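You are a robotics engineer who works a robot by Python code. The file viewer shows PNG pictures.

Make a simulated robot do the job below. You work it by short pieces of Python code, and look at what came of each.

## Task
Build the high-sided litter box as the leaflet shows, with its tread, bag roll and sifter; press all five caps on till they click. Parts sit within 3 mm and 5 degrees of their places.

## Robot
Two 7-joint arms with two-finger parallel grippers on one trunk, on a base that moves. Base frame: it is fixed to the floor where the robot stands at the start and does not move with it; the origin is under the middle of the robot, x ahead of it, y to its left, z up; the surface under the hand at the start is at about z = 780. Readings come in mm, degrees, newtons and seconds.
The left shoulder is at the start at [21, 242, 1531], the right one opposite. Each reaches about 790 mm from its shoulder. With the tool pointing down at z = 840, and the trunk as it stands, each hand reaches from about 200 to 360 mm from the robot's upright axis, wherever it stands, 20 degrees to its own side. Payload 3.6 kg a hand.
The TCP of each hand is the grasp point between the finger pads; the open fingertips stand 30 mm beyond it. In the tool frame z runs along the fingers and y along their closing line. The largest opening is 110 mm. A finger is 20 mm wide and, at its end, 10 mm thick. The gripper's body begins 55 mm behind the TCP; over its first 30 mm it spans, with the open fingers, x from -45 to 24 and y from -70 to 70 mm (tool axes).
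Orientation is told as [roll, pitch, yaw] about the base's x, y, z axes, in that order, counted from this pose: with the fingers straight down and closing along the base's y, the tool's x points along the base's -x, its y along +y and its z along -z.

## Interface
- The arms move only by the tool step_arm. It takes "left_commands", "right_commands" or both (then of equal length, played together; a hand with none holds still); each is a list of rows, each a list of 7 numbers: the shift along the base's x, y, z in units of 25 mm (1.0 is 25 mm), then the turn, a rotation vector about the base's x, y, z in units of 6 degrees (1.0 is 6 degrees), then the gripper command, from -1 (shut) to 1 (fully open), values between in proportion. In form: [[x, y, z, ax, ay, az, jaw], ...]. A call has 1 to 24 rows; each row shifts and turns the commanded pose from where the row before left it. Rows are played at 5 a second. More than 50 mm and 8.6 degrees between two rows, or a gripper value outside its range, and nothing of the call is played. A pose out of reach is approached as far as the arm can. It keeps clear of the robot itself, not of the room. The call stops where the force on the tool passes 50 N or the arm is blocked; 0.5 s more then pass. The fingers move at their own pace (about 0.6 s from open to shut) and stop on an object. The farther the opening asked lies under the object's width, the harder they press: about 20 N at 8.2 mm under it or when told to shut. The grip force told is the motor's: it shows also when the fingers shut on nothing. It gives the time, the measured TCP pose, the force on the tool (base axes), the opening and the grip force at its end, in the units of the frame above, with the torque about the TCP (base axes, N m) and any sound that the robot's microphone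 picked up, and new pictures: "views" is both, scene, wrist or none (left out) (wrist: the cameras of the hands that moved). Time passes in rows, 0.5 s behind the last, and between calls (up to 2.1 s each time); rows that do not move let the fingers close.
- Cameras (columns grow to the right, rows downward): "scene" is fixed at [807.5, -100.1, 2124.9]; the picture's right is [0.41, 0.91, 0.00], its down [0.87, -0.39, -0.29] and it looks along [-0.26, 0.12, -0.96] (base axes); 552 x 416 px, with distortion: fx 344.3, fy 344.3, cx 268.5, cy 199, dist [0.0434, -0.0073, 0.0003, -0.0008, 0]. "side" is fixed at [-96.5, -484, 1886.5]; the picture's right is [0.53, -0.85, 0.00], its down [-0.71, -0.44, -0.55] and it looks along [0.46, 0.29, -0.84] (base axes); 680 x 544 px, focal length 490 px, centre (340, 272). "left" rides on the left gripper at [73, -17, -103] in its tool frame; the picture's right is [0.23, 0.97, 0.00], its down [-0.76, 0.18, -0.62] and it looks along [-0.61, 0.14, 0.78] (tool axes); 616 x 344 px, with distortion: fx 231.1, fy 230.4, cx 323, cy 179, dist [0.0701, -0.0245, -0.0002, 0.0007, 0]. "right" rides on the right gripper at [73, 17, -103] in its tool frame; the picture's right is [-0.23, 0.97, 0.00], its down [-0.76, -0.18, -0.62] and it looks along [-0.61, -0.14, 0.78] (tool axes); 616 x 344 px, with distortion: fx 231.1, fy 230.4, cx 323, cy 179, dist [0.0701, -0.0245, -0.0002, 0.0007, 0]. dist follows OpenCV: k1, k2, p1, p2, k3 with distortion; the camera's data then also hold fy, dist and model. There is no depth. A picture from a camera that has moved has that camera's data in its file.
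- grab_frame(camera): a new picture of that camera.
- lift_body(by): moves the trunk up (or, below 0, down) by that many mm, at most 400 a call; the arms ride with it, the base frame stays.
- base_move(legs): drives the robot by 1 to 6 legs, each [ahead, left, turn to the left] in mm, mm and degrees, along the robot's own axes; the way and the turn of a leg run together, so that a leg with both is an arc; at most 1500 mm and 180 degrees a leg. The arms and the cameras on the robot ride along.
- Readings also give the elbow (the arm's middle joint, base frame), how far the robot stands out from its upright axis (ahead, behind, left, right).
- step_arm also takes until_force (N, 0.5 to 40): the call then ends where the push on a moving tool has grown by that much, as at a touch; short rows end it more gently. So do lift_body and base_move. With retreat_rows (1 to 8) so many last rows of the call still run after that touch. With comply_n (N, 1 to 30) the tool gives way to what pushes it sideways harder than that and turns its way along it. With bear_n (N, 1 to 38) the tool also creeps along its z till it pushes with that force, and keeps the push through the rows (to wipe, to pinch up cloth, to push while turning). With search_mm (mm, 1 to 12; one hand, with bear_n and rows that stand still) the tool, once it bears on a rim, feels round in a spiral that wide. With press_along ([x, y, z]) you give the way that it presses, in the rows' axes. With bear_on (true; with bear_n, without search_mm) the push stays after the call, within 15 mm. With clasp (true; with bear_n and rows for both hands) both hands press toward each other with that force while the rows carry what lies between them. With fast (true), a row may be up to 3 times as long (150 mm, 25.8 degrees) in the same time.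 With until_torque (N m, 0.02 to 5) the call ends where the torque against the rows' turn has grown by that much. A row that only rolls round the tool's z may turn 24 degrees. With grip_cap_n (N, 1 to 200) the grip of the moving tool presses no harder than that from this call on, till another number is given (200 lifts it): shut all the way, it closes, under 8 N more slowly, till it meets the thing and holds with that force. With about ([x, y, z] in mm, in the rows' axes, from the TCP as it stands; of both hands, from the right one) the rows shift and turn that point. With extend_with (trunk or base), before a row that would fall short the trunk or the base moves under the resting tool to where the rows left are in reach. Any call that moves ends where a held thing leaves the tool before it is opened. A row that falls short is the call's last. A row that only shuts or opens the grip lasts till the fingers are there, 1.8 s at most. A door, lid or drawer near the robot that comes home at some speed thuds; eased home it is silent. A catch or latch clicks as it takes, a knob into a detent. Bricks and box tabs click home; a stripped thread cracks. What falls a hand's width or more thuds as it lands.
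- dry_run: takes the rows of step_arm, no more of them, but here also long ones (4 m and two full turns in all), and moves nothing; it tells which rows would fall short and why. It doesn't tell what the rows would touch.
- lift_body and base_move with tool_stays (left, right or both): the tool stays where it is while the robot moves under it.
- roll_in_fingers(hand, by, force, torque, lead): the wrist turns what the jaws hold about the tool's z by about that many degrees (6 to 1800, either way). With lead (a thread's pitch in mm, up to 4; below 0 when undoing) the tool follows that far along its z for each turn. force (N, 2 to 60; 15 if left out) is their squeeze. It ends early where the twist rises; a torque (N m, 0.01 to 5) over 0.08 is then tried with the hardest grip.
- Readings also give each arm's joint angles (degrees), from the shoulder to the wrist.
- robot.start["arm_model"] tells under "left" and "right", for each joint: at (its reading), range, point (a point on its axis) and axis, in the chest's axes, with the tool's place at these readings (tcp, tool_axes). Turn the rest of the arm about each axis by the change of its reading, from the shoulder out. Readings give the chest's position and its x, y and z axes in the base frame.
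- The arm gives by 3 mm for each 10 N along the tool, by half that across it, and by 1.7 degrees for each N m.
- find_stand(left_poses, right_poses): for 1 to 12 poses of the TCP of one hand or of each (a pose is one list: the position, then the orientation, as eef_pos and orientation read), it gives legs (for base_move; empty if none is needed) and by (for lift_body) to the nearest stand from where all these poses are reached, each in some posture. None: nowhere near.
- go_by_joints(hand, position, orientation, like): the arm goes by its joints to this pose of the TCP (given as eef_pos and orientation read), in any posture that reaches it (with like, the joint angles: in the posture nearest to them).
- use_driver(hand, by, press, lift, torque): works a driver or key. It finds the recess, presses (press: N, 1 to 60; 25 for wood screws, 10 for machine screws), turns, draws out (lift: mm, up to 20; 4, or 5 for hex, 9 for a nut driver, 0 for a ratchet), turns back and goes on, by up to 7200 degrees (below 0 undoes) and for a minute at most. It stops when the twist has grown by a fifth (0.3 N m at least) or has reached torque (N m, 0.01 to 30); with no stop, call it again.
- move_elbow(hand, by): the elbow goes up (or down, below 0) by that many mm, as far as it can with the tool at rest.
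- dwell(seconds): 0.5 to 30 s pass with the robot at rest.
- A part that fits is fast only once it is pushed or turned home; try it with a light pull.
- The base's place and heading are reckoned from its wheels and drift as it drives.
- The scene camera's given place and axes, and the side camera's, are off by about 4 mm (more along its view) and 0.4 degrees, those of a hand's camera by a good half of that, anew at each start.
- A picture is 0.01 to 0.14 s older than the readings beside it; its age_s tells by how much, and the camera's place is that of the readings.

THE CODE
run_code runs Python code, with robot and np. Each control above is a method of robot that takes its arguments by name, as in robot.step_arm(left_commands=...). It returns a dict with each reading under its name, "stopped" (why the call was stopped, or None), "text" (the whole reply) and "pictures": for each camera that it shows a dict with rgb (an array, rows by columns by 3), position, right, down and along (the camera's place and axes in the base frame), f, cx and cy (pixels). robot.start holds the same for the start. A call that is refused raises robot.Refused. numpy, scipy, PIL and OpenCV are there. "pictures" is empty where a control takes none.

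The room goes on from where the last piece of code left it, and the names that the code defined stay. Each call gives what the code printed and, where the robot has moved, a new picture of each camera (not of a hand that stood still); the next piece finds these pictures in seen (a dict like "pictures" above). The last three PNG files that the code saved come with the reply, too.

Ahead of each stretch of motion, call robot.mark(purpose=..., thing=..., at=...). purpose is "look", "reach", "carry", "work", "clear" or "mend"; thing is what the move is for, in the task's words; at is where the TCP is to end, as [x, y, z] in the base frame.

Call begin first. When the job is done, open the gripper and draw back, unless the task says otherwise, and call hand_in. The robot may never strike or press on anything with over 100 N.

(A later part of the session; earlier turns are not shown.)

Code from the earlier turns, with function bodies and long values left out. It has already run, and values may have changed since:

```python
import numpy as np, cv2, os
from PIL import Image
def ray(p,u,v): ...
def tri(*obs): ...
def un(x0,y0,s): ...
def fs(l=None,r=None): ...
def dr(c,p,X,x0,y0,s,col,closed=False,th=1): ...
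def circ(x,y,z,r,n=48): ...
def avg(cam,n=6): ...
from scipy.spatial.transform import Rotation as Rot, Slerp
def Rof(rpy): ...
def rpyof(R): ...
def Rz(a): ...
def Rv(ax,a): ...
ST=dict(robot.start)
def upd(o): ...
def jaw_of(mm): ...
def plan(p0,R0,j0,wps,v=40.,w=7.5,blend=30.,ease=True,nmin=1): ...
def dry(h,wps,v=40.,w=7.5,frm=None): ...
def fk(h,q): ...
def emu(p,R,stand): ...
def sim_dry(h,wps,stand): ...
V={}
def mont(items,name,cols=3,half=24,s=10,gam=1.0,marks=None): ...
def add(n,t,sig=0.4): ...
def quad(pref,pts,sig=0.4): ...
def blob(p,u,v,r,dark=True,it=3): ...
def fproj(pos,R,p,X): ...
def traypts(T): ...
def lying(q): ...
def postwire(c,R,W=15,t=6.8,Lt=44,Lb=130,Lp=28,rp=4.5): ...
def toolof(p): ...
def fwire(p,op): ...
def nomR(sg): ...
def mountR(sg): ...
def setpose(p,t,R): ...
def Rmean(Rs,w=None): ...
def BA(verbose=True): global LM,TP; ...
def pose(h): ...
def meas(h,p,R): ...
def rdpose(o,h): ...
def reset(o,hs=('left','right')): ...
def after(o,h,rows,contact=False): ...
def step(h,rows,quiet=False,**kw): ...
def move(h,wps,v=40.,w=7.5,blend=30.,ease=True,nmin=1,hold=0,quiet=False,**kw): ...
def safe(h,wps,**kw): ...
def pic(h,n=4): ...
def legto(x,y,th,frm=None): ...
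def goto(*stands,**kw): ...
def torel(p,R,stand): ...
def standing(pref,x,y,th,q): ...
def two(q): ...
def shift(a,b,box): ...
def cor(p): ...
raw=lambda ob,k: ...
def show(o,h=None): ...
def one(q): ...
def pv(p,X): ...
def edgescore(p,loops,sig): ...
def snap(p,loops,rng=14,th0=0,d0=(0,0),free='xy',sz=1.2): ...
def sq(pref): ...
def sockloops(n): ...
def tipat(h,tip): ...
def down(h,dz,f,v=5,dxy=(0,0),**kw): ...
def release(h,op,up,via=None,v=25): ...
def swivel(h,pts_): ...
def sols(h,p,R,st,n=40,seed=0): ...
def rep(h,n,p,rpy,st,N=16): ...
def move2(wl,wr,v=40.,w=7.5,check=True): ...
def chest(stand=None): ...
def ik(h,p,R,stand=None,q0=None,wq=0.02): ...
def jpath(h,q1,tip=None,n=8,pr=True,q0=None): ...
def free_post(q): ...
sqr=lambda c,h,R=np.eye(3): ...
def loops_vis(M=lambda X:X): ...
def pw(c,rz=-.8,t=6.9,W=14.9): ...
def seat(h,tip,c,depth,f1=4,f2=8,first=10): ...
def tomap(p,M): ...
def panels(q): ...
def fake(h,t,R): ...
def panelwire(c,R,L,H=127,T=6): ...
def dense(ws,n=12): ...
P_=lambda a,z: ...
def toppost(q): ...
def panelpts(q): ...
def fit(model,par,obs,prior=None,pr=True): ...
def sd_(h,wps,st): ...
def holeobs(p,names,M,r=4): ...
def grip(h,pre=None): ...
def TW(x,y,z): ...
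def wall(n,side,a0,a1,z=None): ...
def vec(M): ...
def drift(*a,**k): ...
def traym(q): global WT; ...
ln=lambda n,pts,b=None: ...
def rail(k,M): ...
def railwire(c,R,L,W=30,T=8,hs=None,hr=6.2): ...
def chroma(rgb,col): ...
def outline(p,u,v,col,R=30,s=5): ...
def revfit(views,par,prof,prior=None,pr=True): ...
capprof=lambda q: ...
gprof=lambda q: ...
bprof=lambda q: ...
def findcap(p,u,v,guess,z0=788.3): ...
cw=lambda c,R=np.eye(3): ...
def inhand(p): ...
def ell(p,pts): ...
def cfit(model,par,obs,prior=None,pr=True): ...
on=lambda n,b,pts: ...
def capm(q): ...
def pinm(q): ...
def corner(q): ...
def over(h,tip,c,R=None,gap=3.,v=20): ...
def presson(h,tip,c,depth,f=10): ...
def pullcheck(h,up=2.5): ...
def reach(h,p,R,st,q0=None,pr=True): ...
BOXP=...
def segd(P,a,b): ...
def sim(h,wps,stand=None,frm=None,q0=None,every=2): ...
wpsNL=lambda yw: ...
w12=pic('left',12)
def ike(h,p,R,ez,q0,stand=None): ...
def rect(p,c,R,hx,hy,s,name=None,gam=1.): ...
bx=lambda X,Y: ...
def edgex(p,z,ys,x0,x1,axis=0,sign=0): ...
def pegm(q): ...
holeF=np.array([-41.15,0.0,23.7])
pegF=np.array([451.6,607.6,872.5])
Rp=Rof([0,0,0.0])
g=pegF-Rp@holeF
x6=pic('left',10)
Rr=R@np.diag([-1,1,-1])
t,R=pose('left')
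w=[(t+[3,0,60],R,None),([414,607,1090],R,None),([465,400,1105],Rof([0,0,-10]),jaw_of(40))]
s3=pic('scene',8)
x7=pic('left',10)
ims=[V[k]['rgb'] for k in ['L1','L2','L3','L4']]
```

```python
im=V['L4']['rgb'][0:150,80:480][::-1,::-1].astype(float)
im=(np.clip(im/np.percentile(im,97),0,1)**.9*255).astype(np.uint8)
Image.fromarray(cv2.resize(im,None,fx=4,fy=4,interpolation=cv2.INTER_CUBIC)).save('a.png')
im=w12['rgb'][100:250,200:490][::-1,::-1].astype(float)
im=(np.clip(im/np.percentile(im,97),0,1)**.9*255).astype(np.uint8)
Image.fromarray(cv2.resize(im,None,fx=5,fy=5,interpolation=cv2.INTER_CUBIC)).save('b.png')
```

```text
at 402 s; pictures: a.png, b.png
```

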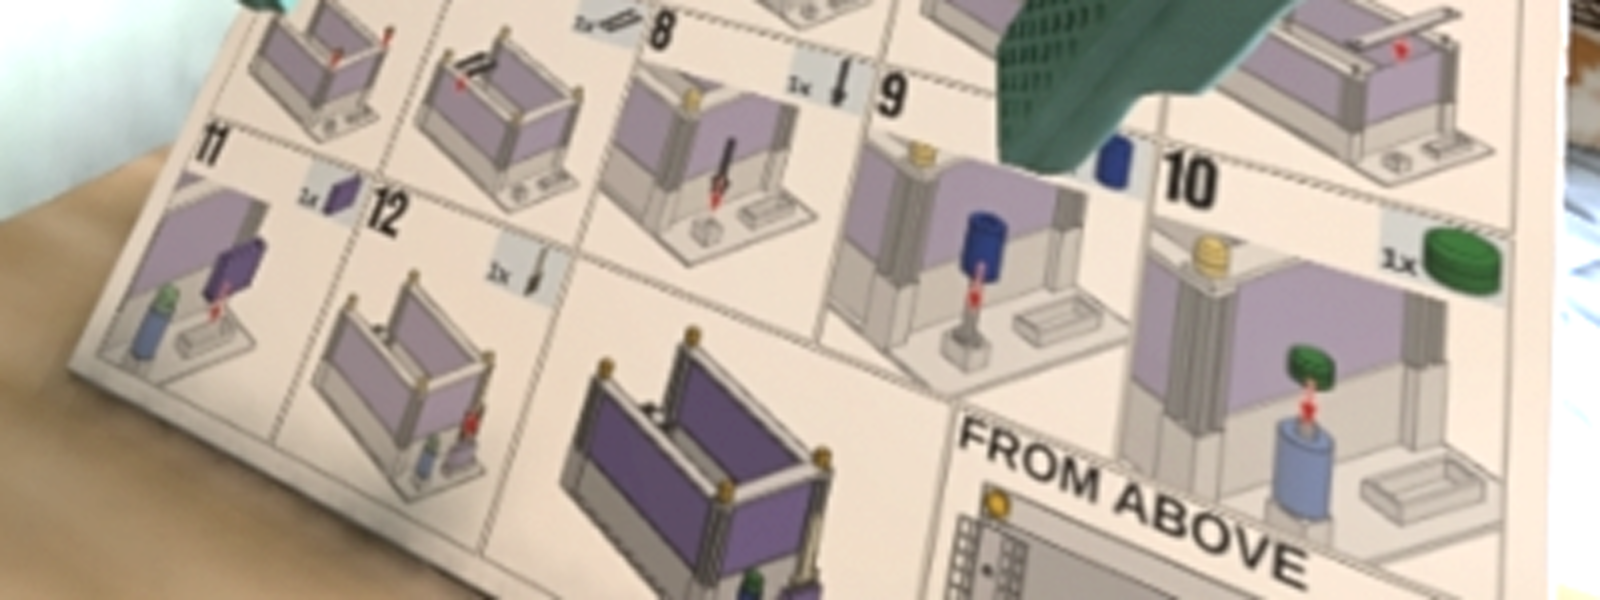

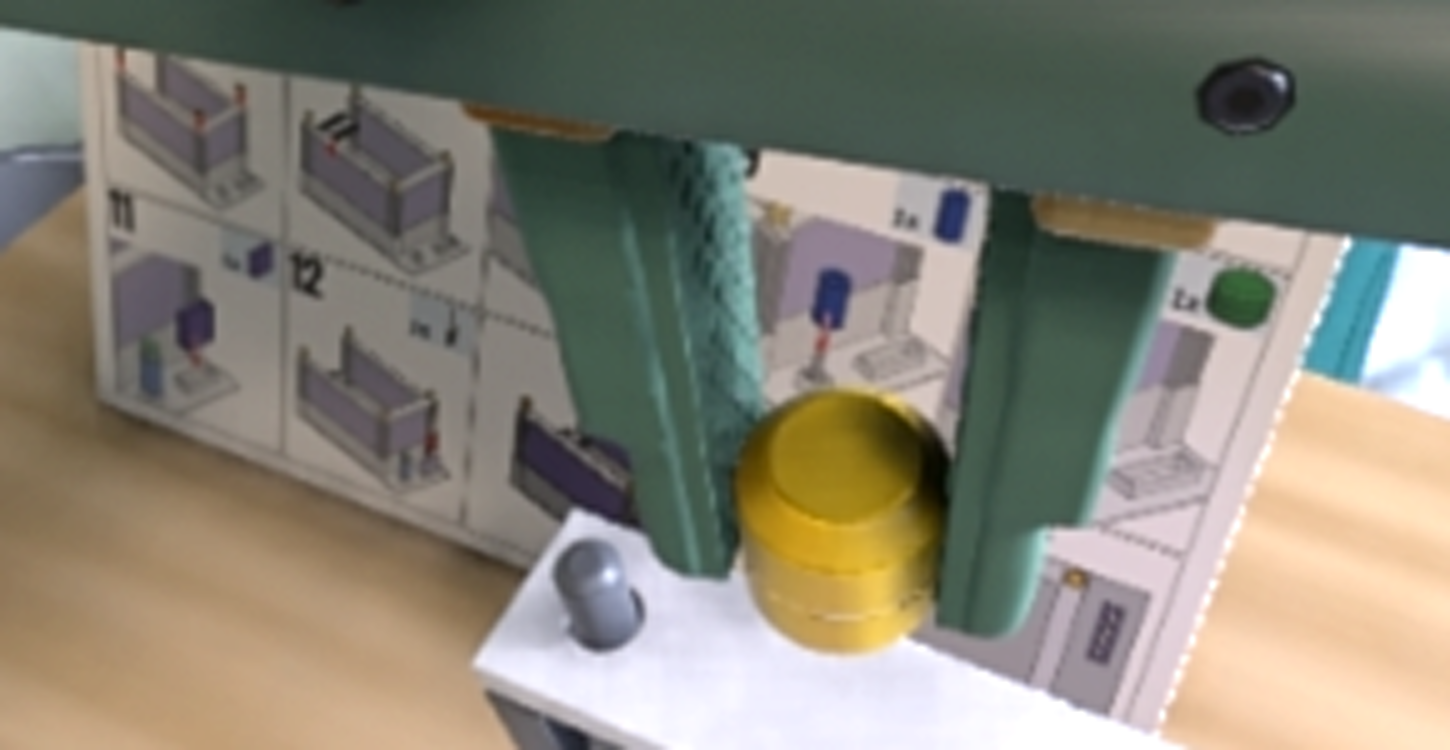

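```python
Rt=lambda yaw,tilt:Rof([0,-tilt,yaw])
Q3=(50,-60,40)
def seq(h,wps,stand,frm,q0):
    q=np.array(q0);p0,R0=frm
    for nm,p,R in wps:
        rows,tr=plan(p0,R0,0,[(p,R,0)],40,7.5,ease=False);em=0;cl=1e3
        for pp,RR in tr:
            q,e,pts=ik(h,pp,RR,stand,q);em=max(em,e);cl=min(cl,segd(BOXP,pts[1],pts[3]),segd(BOXP,pts[3],pts[5]))
        print(nm,'emax %.0f'%em,np.round(q).astype(int).tolist(),'elb',np.round(pts[3]).astype(int).tolist(),'wr',np.round(pts[5]).astype(int).tolist(),'clear %.0f'%cl);p0,R0=np.array(p,float),R
    return q
qr=np.array(ST['right_joint angles']);C,c=chest((*Q3,1300));a,b,_=fk('right',qr);frm=(C@a+c,C@b);print(frm[0],rpyof(frm[1]))
S=[('sp',[655,-494,895],Rt(0,20)),('up',[655,-494,950],Rt(0,20)),('via',[520,-80,950],Rt(55,20)),('sp place',[325,218,874],Rt(90,20)),('via',[500,-80,930],Rt(55,20)),
('roll',[561,-332,835],Rt(10,20)),('via',[500,-80,950],Rt(55,20)),('roll place',[325,218,862],Rt(90,20)),('via',[500,-80,930],Rt(55,20)),('gcap',[570,-249,815],Rt(20,20)),('via',[500,-50,950],Rt(55,20)),('gcap place',[325,218,905],Rt(90,20)),
('via',[400,0,950],Rt(100,15)),('hol',[337,-217,850],Rt(112,15)),('via',[420,0,920],Rt(100,15)),('hol place',[460,216,857],Rt(89,15))]
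q=seq('right',S,(*Q3,1300),frm,qr)
for sg in (1,-1):
    Rs=[Rof([0,-45,90])@Rz(sg*a) for a in (0,60,120,180)]
    print(sg,[np.round(r[:,0],2) for r in Rs])
    q2=seq('right',[('a',[440,50,950],Rs[0]),('b',[420,-100,950],Rs[1]),('c',[380,-250,930],Rs[2]),('pick',[305,-370,818],Rs[3]),('c',[380,-250,960],Rs[2]),('b',[420,-100,1000],Rs[1]),('a',[460,216,990],Rs[0]),('place',[460,216,905],Rs[0])],(*Q3,1300),(np.array([460,216,857.]),Rt(89,15)),q)
```

```text
[ 592.23 -108.17 1063.96] [-0.19 -0.05 39.74]
sp emax 0 [58, 100, -115, 79, 120, -16, 8] elb [418, -474, 1306] wr [590, -494, 1074] clear 470
up emax 0 [54, 108, -104, 86, 113, -24, 17] elb [392, -487, 1339] wr [590, -494, 1129] clear 559
via emax 0 [63, 78, -95, 130, 61, -63, 68] elb [493, -396, 1250] wr [483, -133, 1129] clear 417
sp place emax 0 [61, 14, -98, 94, 64, -73, 61] elb [470, -86, 1128] wr [325, 153, 1053] clear 131
via emax 0 [59, 76, -96, 131, 54, -63, 74] elb [494, -390, 1238] wr [463, -133, 1109] clear 163
roll emax 0 [44, 91, -109, 107, 18, -30, 116] elb [447, -451, 1277] wr [497, -343, 1014] clear 444
via emax 0 [61, 78, -95, 134, 58, -66, 73] elb [492, -396, 1246] wr [463, -133, 1129] clear 420
roll place emax 0 [60, 14, -98, 92, 62, -72, 60] elb [465, -87, 1121] wr [325, 153, 1041] clear 127
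via emax 0 [58, 76, -95, 131, 54, -64, 73] elb [494, -391, 1237] wr [463, -133, 1109] clear 160
gcap emax 0 [42, 82, -100, 106, 27, -37, 103] elb [469, -422, 1237] wr [509, -271, 994] clear 435
via emax 0 [62, 72, -93, 131, 61, -70, 76] elb [506, -370, 1232] wr [463, -103, 1129] clear 391
gcap place emax 0 [63, 15, -96, 99, 67, -78, 64] elb [479, -86, 1140] wr [325, 153, 1084] clear 143
via emax 0 [68, 58, -100, 134, 72, -75, 44] elb [531, -299, 1211] wr [408, -48, 1134] clear 178
hol emax 0 [42, 84, -117, 133, 20, -40, 26] elb [459, -433, 1243] wr [355, -263, 1034] clear 370
via emax 0 [67, 58, -103, 128, 69, -68, 38] elb [529, -299, 1207] wr [428, -48, 1104] clear 336
hol place emax 0 [66, 18, -97, 76, 80, -64, 34] elb [493, -98, 1153] wr [459, 167, 1041] clear 111
1 [array([-0.  , -0.71, -0.71]), array([-0.87, -0.35, -0.35]), array([-0.87,  0.35,  0.35]), array([0.  , 0.71, 0.71])]
a emax 0 [49, 64, -87, 127, 35, -37, 44] elb [503, -348, 1187] wr [440, -84, 1084] clear 165
b emax 0 [24, 91, -80, 136, -7, -14, 123] elb [452, -447, 1278] wr [420, -234, 1084] clear 384
c emax 0 [76, 117, -144, 127, -15, 17, 151] elb [326, -517, 1316] wr [380, -384, 1064] clear 531
pick emax 0 [26, 74, -144, 93, 51, 75, 121] elb [444, -431, 1195] wr [305, -504, 952] clear 559
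c emax 0 [39, 112, -117, 132, 37, 23, 102] elb [386, -485, 1365] wr [380, -384, 1094] clear 559
b emax 9 [42, 98, -91, 141, 29, -10, 88] elb [435, -461, 1311] wr [430, -238, 1127] clear 525
a emax 6 [69, 38, -91, 106, 55, -46, 45] elb [533, -192, 1186] wr [460, 82, 1124] clear 219
place emax 0 [59, 34, -92, 94, 45, -35, 41] elb [511, -184, 1142] wr [460, 82, 1039] clear 194
-1 [array([-0.  , -0.71, -0.71]), array([ 0.87, -0.35, -0.35]), array([0.87, 0.35, 0.35]), array([0.  , 0.71, 0.71])]
a emax 0 [49, 64, -87, 127, 35, -37, 44] elb [503, -348, 1187] wr [440, -84, 1084] clear 165
b emax 0 [44, 91, -100, 136, -6, -14, 1] elb [451, -448, 1278] wr [420, -234, 1084] clear 384
c emax 0 [76, 117, -144, 127, -15, 17, -89] elb [326, -517, 1316] wr [380, -384, 1064] clear 532
pick emax 79 [55, 97, -144, 107, 6, 26, -169] elb [417, -475, 1295] wr [384, -455, 1008] clear 559
c emax 64 [41, 112, -118, 132, 35, 23, -136] elb [383, -487, 1365] wr [380, -384, 1094] clear 559
b emax 9 [84, 101, -129, 141, 58, -16, -60] elb [412, -478, 1287] wr [430, -238, 1127] clear 525
a emax 6 [75, 37, -100, 106, 52, -41, 51] elb [541, -183, 1210] wr [460, 82, 1124] clear 219
place emax 0 [65, 33, -100, 94, 41, -32, 48] elb [520, -174, 1160] wr [460, 82, 1039] clear 194
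at 402 s; pictures: none, as the robot has not moved
```

```python
robot.mark(purpose='reach',thing='spindle',at=[650,-494,905])
o=goto(Q3)
w=[([600,-400,990],Rt(8,15),None),([615,-490,958],Rt(0,20),jaw_of(45))]
o=safe('right',w,blend=60)
y1=pic('right',10)
Image.fromarray(cv2.resize(y1['rgb'][:230,200:560],None,fx=4,fy=4,interpolation=cv2.INTER_CUBIC)).save('a.png')
```

```text
t=405.2 stop=None base=[49.6, -59.7, 39.1] chestz=1297
 left p=[-18.0, 520.3, 1105.0] rpy=[0.1, 0.0, 44.6] F=[-0.5, 0.0, -0.3] T=[0.02, -0.02, 0.01] open=40.4 grip=0.1 q=[124, 99, -116, 116, 126, -117, 62] elb=[-275, 388, 1273]
 right p=[590.6, -116.8, 1059.7] rpy=[-0.1, -0.1, 38.9] F=[-0.2, 0.0, -0.4] T=[0.0, 0.0, -0.03] open=49.7 grip=0.0 q=[61, 76, -61, 116, 117, -110, 74] elb=[500, -391, 1251]
t=408.8 stop=None base=[49.5, -59.7, 39.0] chestz=1297
 right p=[615.6, -487.1, 957.6] rpy=[-0.1, -20.1, 0.1] F=[-0.2, -0.5, 1.0] T=[0.02, -0.02, 0.0] open=45.2 grip=0.0 q=[55, 114, -104, 97, 99, -24, 30] elb=[361, -503, 1353]
 est [ 615.39 -488.12  957.74] [ -0.08 -20.08   0.08]
at 409 s; pictures: scene, right, left, side, a.png
```

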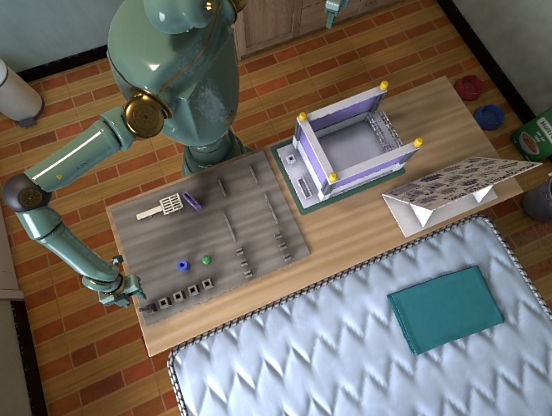

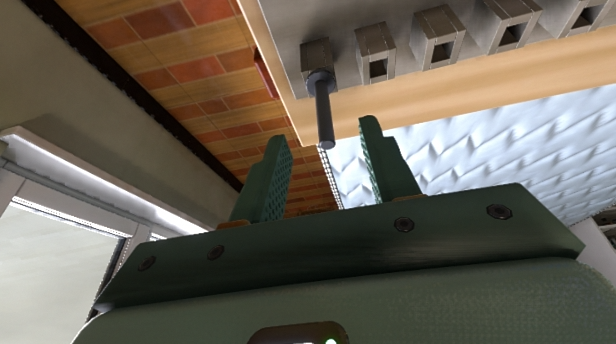

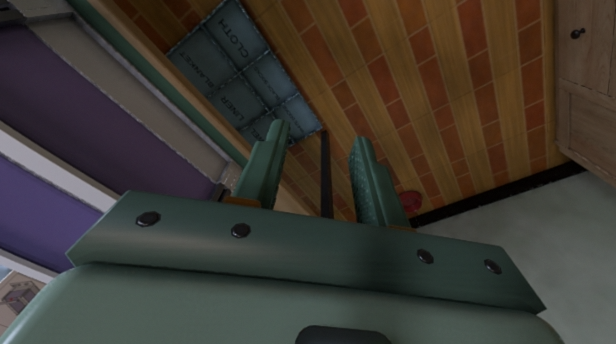

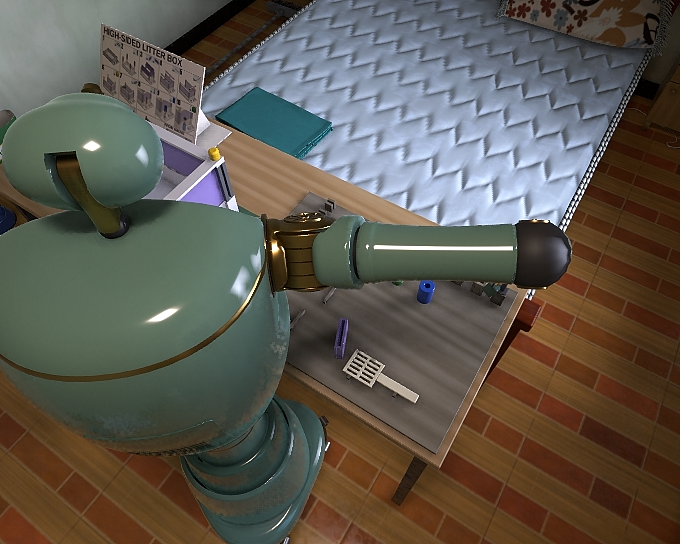

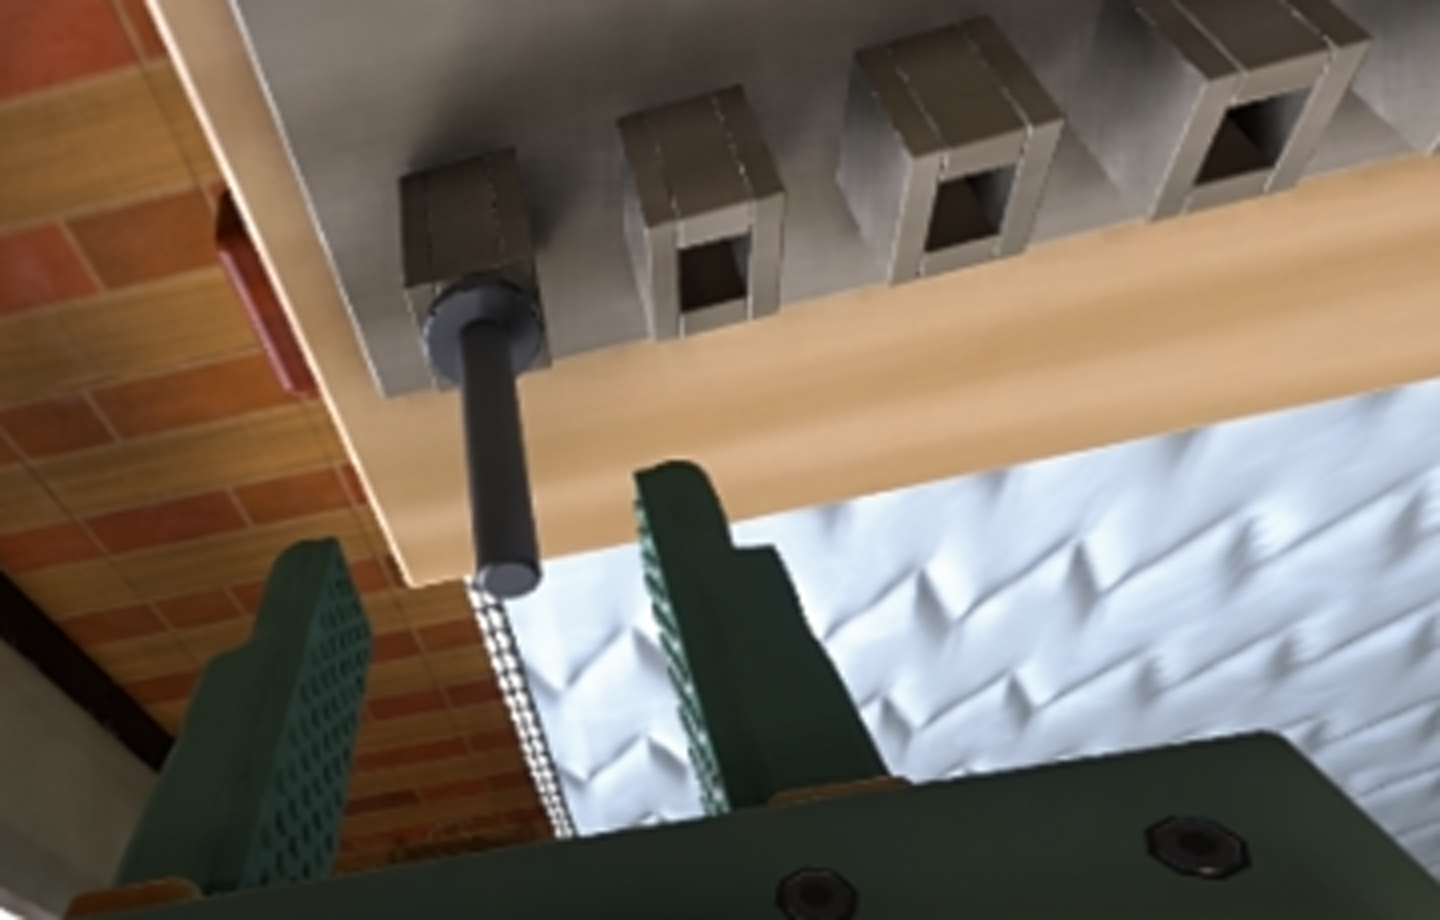

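```python
bk=mont([(y1,319,68),(y1,326,138),(y1,376,54)],'m.png',half=36,s=7,gam=.7)
rect(y1,[657,-440,831],Rz(90),80,24,9,'a.png',gam=.7)
```

```text
at 409 s; pictures: m.png, a.png
```

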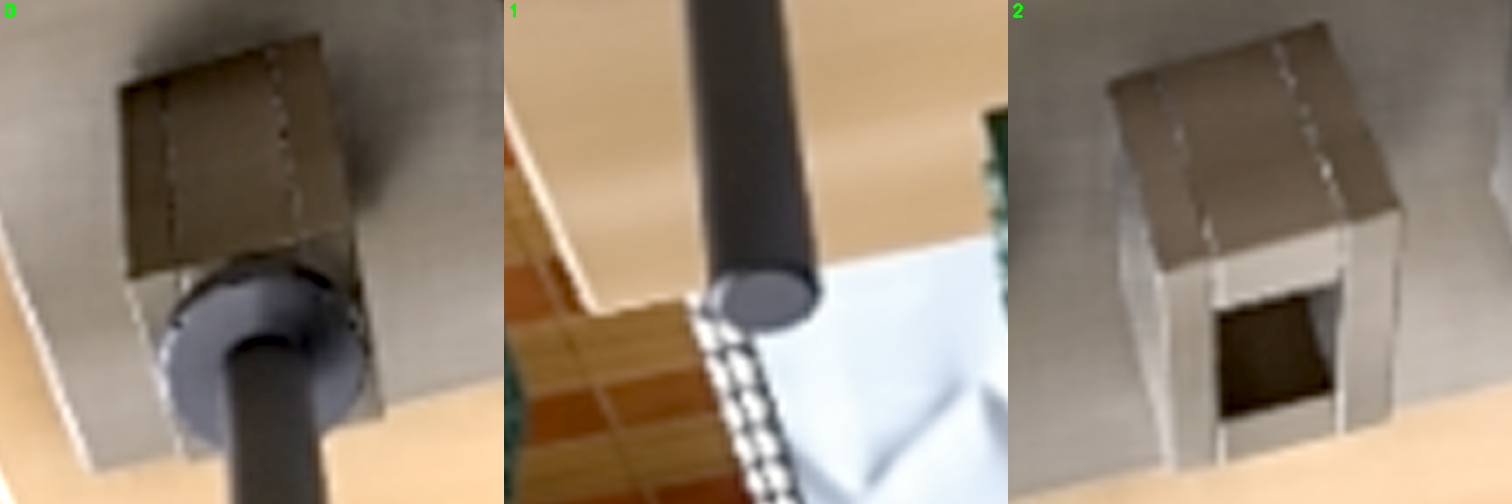

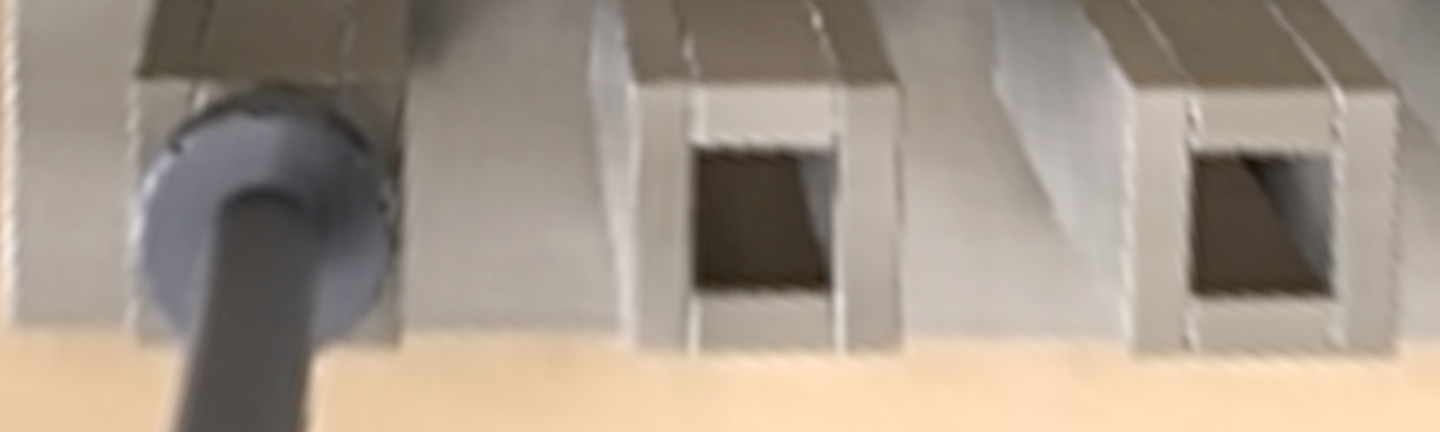

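```python
def spm(q):
    c=np.array([q['x'],q['y'],q['z']]);return dict(col=(c,q['R']),colb=(c-[0,0,q['t']],q['R']),foot=(c,q['r']),sh=(c+[q['dx'],q['dy'],q['H']-1.2],q['r']),top=(c+[q['dx'],q['dy'],q['H']],q['rt']))
obs=on('col',bk,[(163,365),(185,310),(260,277),(335,300),(366,360),(345,415),(200,437),(172,400)])+on('colb',bk,[(200,278),(255,257),(315,272)])+on('foot',bk,[(228,355),(265,334),(305,350)])+on('top',bk,[(722,303),(765,272),(810,295),(768,330)])+on('sh',bk,[(707,300),(820,290),(800,320)])
qs=cfit(spm,dict(x=656.6,y=-490.2,z=835,R=13.5,t=4,r=5,H=75,rt=4,dx=0,dy=0),obs,dict(x=(656.6,.4),y=(-490.2,.4),dx=(0,.7),dy=(0,.7)))
```

```text
{'x': '656.61±0.40', 'y': '-490.17±0.17', 'z': '835.18±0.65', 'R': '13.76±0.17', 't': '4.13±0.61', 'r': '6.24±0.23', 'H': '74.44±0.78', 'rt': '5.05±0.20', 'dx': '-0.08±0.70', 'dy': '0.00±0.24'} res [0.1, 0.4, 0.0, -0.0, 0.1, -0.2, -0.1, -0.4, 0.2, 0.1, -0.4, -0.6, -0.6, 0.0, -0.1, 0.1, 0.1, -0.1, 0.5, 0.1, 0.2]
at 409 s; pictures: none, as the robot has not moved
```

```python
Rg=Rt(-0.5,20)
o=safe('right',[([644,-490.2,912],Rg,jaw_of(34)),([656.6,-490.2,882],Rg,jaw_of(26))],v=22,until_force=6)
if not o['stopped']:
    o=grip('right',18)
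    y2=pic('right',10);tG,RG=pose('right')
    Image.fromarray(cv2.resize(y2['rgb'][:230,200:460],None,fx=4,fy=4,interpolation=cv2.INTER_CUBIC)).save('a.png')
```

```text
t=412.9 stop=None base=[49.5, -59.7, 39.0] chestz=1297
 right p=[656.0, -490.5, 881.7] rpy=[0.0, -19.8, -0.8] F=[-0.4, -0.4, 0.6] T=[-0.02, 0.0, -0.01] open=26.0 grip=0.0 q=[59, 98, -115, 78, 115, -16, 14] elb=[420, -474, 1293]
 est [ 656.39 -490.3   881.9 ] [  0.  -19.8  -0.8]
t=414.3 stop=None base=[49.5, -59.7, 39.0] chestz=1297
 right p=[656.3, -490.2, 881.9] rpy=[-0.2, -20.1, -0.7] F=[-0.08, 0.03, 0.0] T=[0.03, 0.0, -0.04] open=12.0 grip=19.6 q=[58, 98, -115, 79, 113, -16, 16] elb=[420, -474, 1293]
 est [ 656.39 -490.3   881.9 ] [  0.  -19.8  -0.8]
at 414 s; pictures: scene, right, side, a.png
```

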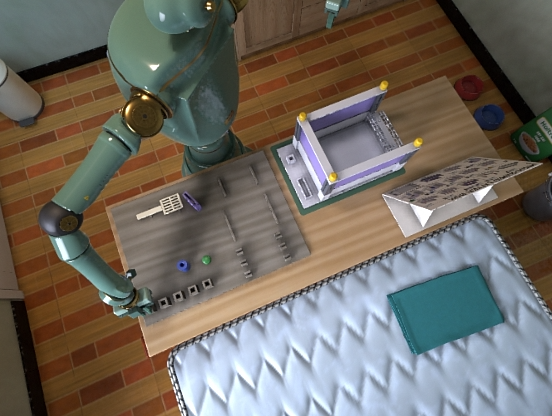

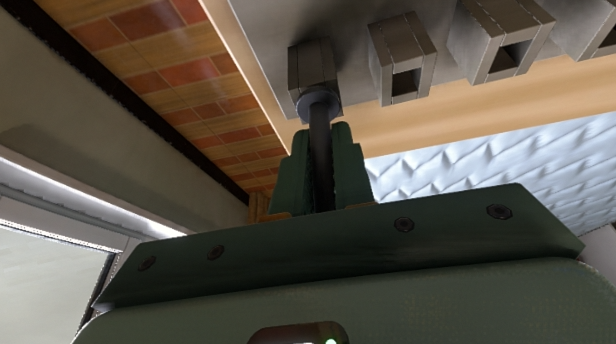

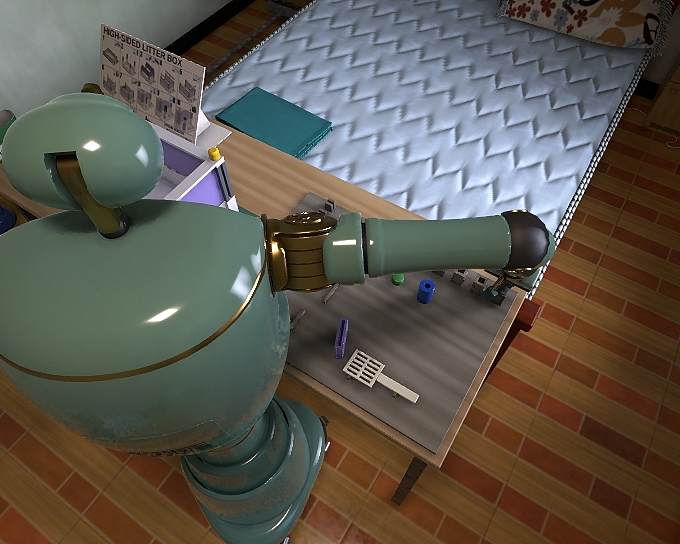

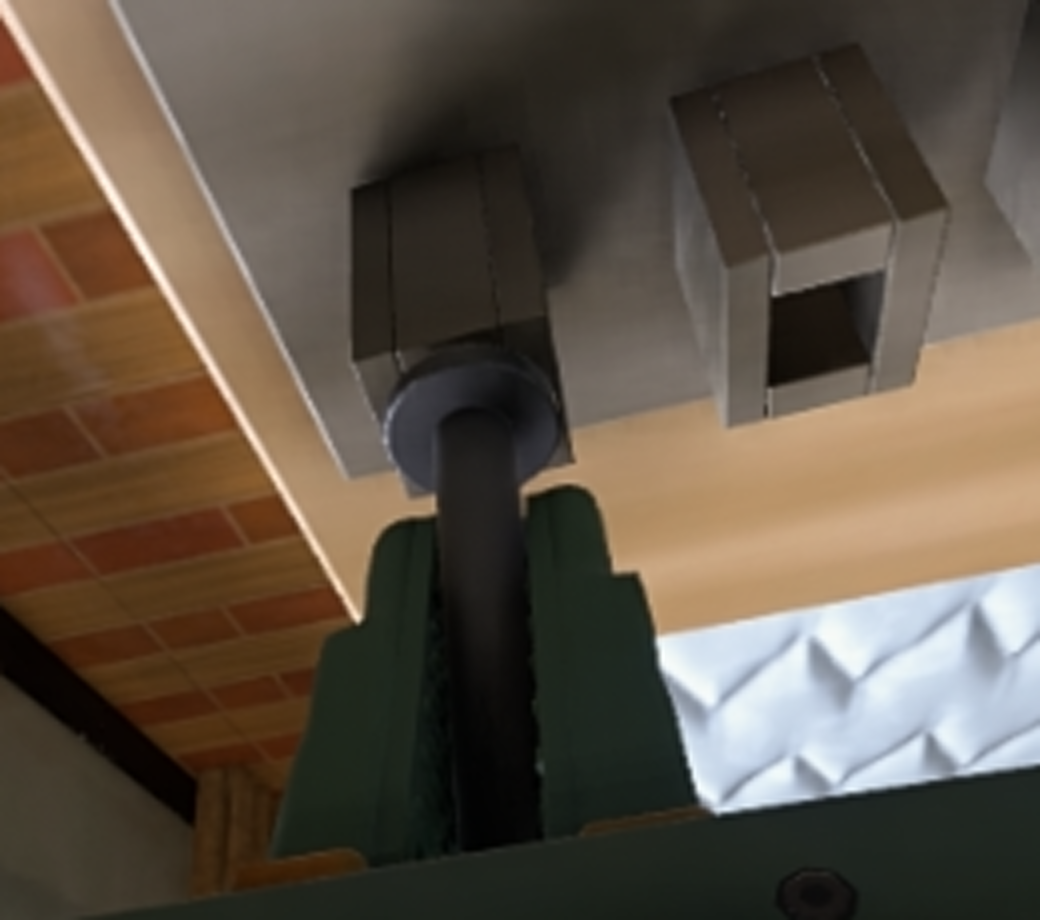

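```python
robot.mark(purpose='carry',thing='spindle to its socket',at=[323,221,861])
t,R=pose('right')
o=move('right',[(t+[0,0,50],R,None)],v=14,ease=False,until_force=8,quiet=True)
assert not o['stopped']
w=[(t+[-10,10,85],R,None),([520,-80,965],Rt(55,20),None),([400,150,945],Rt(85,20),None),([354,218,912],Rt(89.3,20),None)]
o=safe('right',w,blend=50)
y3=pic('right',12)
Image.fromarray(cv2.resize(y3['rgb'][:200,200:460],None,fx=5,fy=5,interpolation=cv2.INTER_CUBIC)).save('a.png')
```

```text
t=421.6 stop=None base=[49.5, -59.7, 39.0] chestz=1295
 right p=[354.2, 218.5, 911.2] rpy=[0.2, -20.4, 89.5] F=[-0.1, 0.2, -0.5] T=[0.03, 0.01, -0.02] open=12.0 grip=20.3 q=[64, 17, -93, 98, 70, -77, 58] elb=[485, -101, 1143]
 est [354.11 218.26 911.58] [  0.2 -20.4  89.5]
at 422 s; pictures: scene, right, side, a.png
```

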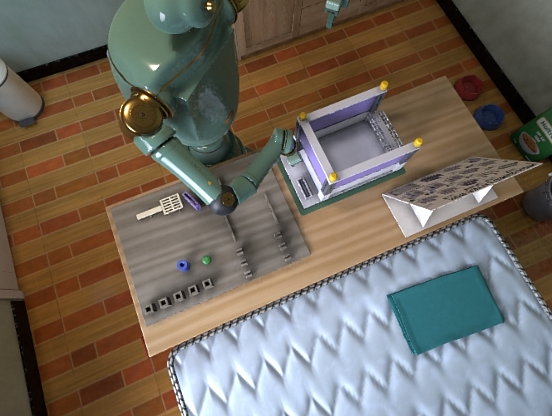

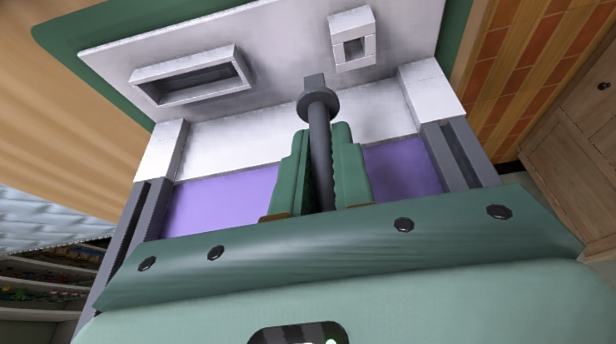

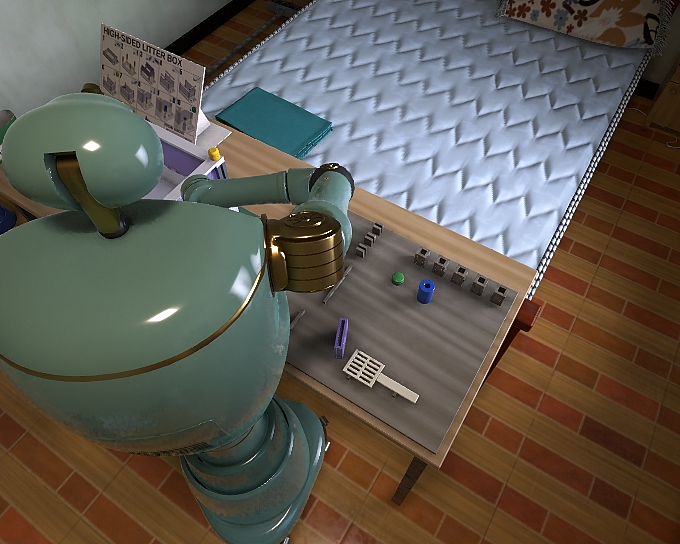

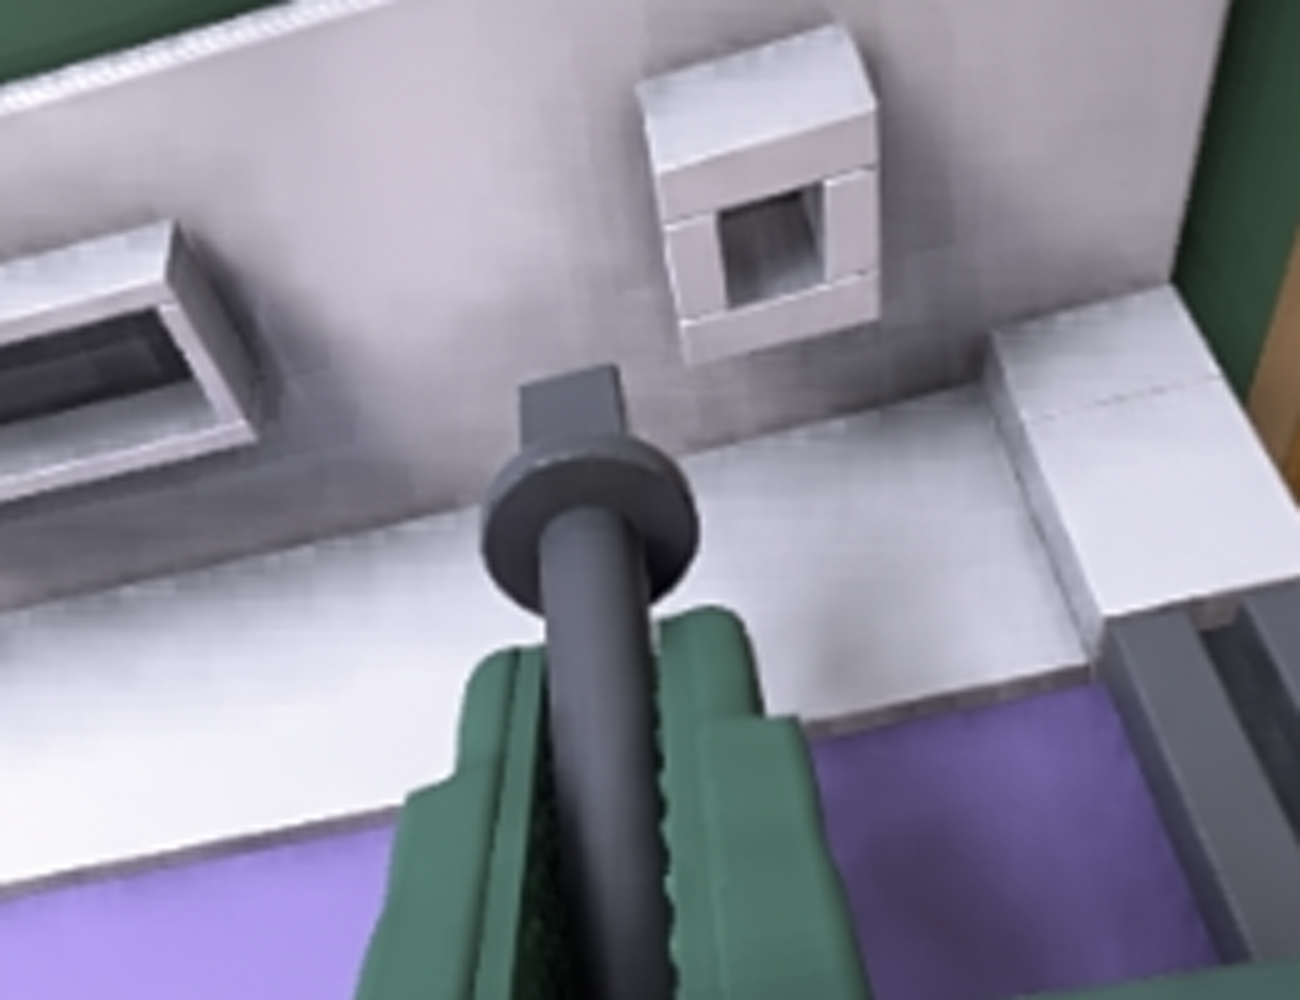

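```python
bk=mont([(y3,352,42),(y3,317,96),(y3,235,68),(y3,148,88),(y3,440,115),(y3,150,170)],'m.png',half=32,s=8,gam=1.)
```

```text
at 422 s; pictures: m.png
```

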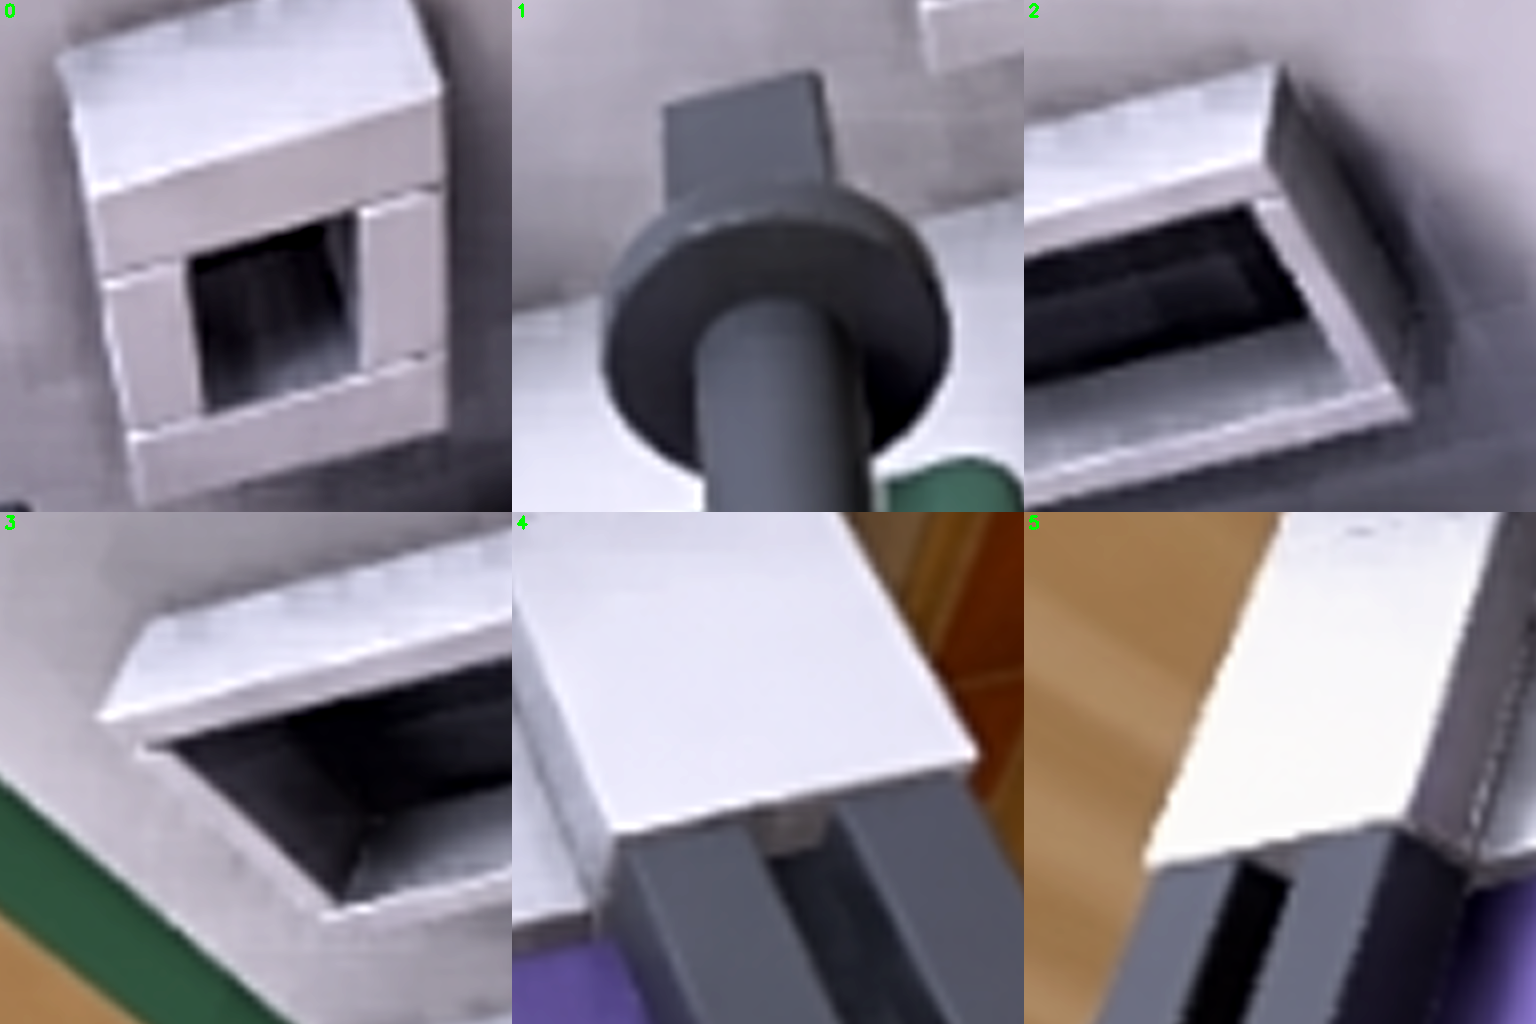

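```python
pk={'SPi0':(357,205),'SPi1':(361,368),'SPi2':(204,414),'SPi3':(188,259),'SPo0':(443,90),'SPo1':(446,428),'SPo2':(138,505),'SPo3':(93,200),'HSo0':(1263,160),'HSo1':(1412,415),'HSi0':(1248,203),'HSi1':(1352,392),'HSo3':(97,718),'HSi3':(165,745),'HSi2':(342,908),'HSo2':(322,925),'NRo0':(978,755),'NRo3':(612,835),'FRo0':(1405,820),'FRo3':(1145,865)}
ob3=[(n,bk(*xy)) for n,xy in pk.items()]
M3,q3=drift(ob3);print('SPc',M3(LM['SPc']),'HSc',M3(LM['HSc']))
Ms,qs_=drift(ob3[:8],sz=.5);print('SPc only',Ms(LM['SPc']))
t,R=pose('right')
# spindle as gripped, carried along with the hand
Rrel=RG.T@Rz(-0.55);crel=RG.T@(np.array([656.6,-490.2,835.2])-tG);print('pred collar',t+R@crel,'axis',R@Rrel[:,2],rpyof(R@Rrel@Rof([0,0,0])))
def sph(q):
    Rs=R@Rrel@Rv([q['a'],q['b'],0]);c=t+R@crel+[q['x'],q['y'],q['z']]
    return dict(col=(c,q['R'],Rs),colb=(c-4*Rs[:,2],q['R'],Rs),foot=(c,6.,Rs))
obS=on('col',bk,[(606,350),(640,265),(765,220),(890,250),(950,340),(925,405),(880,450),(690,468),(630,415)])+on('colb',bk,[(770,182),(690,200),(860,195)])+on('foot',bk,[(697,350),(765,297),(830,315)])
qh_=cfit(sph,dict(x=0,y=0,z=0,a=0,b=0,R=13.8),obS,dict(z=(0,.4),a=(0,.3),b=(0,.3),R=(13.9,.2)))
col=t+R@crel+[qh_['x'],qh_['y'],qh_['z']];Rs=R@Rrel
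def ten(q): return {k:col+Rs@Rz(q['th'])@[-q['w']/2+q['dx'],sg*q['w']/2+q['dy'],-q['L']] for k,sg in(('l',-1),('r',1))}
qt=fit(ten,dict(w=13,L=26,th=0,dx=0,dy=0),[('l',bk(665,105)),('r',bk(820,68))],dict(dx=(0,.3),dy=(0,.4)))
for nm,pp in (('y2',y2),('y3',y3)): pass
mont([(y2,317,100),(y3,317,100)],'m.png',half=30,s=12,cols=2,gam=.7)
```

```text
{'dx': '-2.48±0.12', 'dy': '3.26±0.19', 'th': '0.26±0.10', 'dz': '0.28±0.27'} res [1.2, 0.5, 0.5, 0.2, 0.5, 0.3, 0.2, 1.6, 1.0, 0.2, 0.8, 0.2, 0.7, 2.0, 1.6, 3.4, 1.5, 1.3, 0.6, 1.1]
SPc [322.87 221.18 810.32] HSc [457.58 219.93 802.13]
{'dx': '-2.69±0.15', 'dy': '3.22±0.32', 'th': '0.08±0.42', 'dz': '0.01±0.47'} res [1.1, 0.5, 0.7, 0.2, 0.1, 0.1, 0.4, 1.4]
SPc only [322.63 221.45 810.05]
pred collar [354.46 218.33 863.9 ] axis [ 0.01 -0.    1.  ] [ 0.37 -0.21 89.71]
Traceback (most recent call last):
  File "code175", line 12, in <module>
    qh_=cfit(sph,dict(x=0,y=0,z=0,a=0,b=0,R=13.8),obS,dict(z=(0,.4),a=(0,.3),b=(0,.3),R=(13.9,.2)))
  File "code112", line 14, in cfit
    s=least_squares(f,[par[k] for k in ks],loss='soft_l1',diff_step=1e-5,x_scale=1.0);q=dict(zip(ks,s.x))
  File "code112", line 7, in f
    q=dict(zip(ks,x));M=model(q);r=[];ca={}
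                        ~~~~~^^^
  File "code175", line 9, in sph
    Rs=R@Rrel@Rv([q['a'],q['b'],0]);c=t+R@crel+[q['x'],q['y'],q['z']]
              ~~^^^^^^^^^^^^^^^^^^^
TypeError: Rv() missing 1 required positional argument: 'a'
at 422 s; pictures: none, as the robot has not moved
```

```python
RV=lambda v:Rot.from_rotvec(np.radians(v)).as_matrix()
def sph(q):
    Rs=R@Rrel@RV([q['a'],q['b'],0]);c=np.array([q['x'],q['y'],q['z']])
    return dict(col=(c,q['R'],Rs),colb=(c-4*Rs[:,2],q['R'],Rs),foot=(c,6.,Rs))
c0=t+R@crel
qh_=cfit(sph,dict(x=c0[0],y=c0[1],z=c0[2],a=0,b=0,R=13.8),obS,dict(z=(c0[2],.4),a=(0,.3),b=(0,.3),R=(13.9,.2)))
col=np.array([qh_['x'],qh_['y'],qh_['z']]);Rs=R@Rrel
def ten(q): return {k:col+Rs@Rz(q['th'])@[-q['w']/2+q['dx'],sg*q['w']/2+q['dy'],-q['L']] for k,sg in(('l',-1),('r',1))}
qt=fit(ten,dict(w=13,L=26,th=0,dx=0,dy=0),[('l',bk(665,105)),('r',bk(820,68))],dict(dx=(0,.3),dy=(0,.4)))
mont([(y2,317,100),(y3,317,100)],'m.png',half=30,s=12,cols=2,gam=.7)
# platform height from the socket's foot corners
for xy in [(58,62)]:
    A=bk(*xy);o_,d_=ray(cor(y3),A[1],A[2]);P=Ms(LM['SPo3']);s=(P[1]-o_[1])/d_[1];print('foot',o_+s*d_,P)
```

```text
{'x': '354.43±0.15', 'y': '219.97±0.37', 'z': '863.87±0.40', 'a': '0.08±0.31', 'b': '0.04±0.30', 'R': '13.67±0.12'} res [-0.0, 0.6, -0.6, -0.4, 0.7, -0.0, -0.0, 0.0, -0.6, -0.3, -0.1, 0.2, 0.7, 0.3, 0.1]
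{'w': '13.47±0.37', 'L': '25.56±0.58', 'th': '-1.30±1.66', 'dx': '0.01±0.30', 'dy': '0.20±0.24'} res [0.1, 0.1]
foot [338.28 206.   788.07] [337.64 206.   810.05]
at 422 s; pictures: m.png
```

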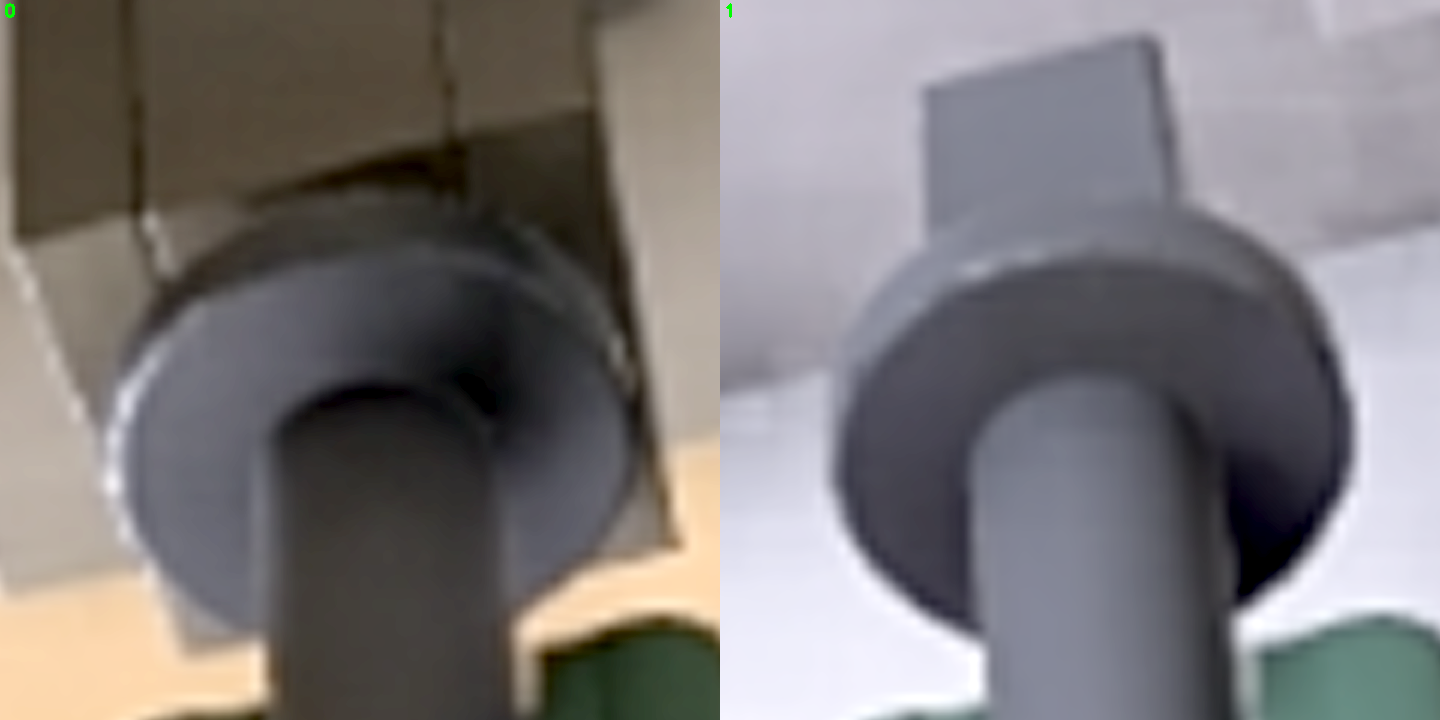

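```python
a_=rect(y2,[657,-400,831],Rz(90),112,22,7,gam=.7);b_=rect(y1,[657,-400,831],Rz(90),112,22,7,gam=.7)
Image.fromarray(np.vstack([a_,b_])).save('a.png')
```

```text
at 422 s; pictures: a.png
```

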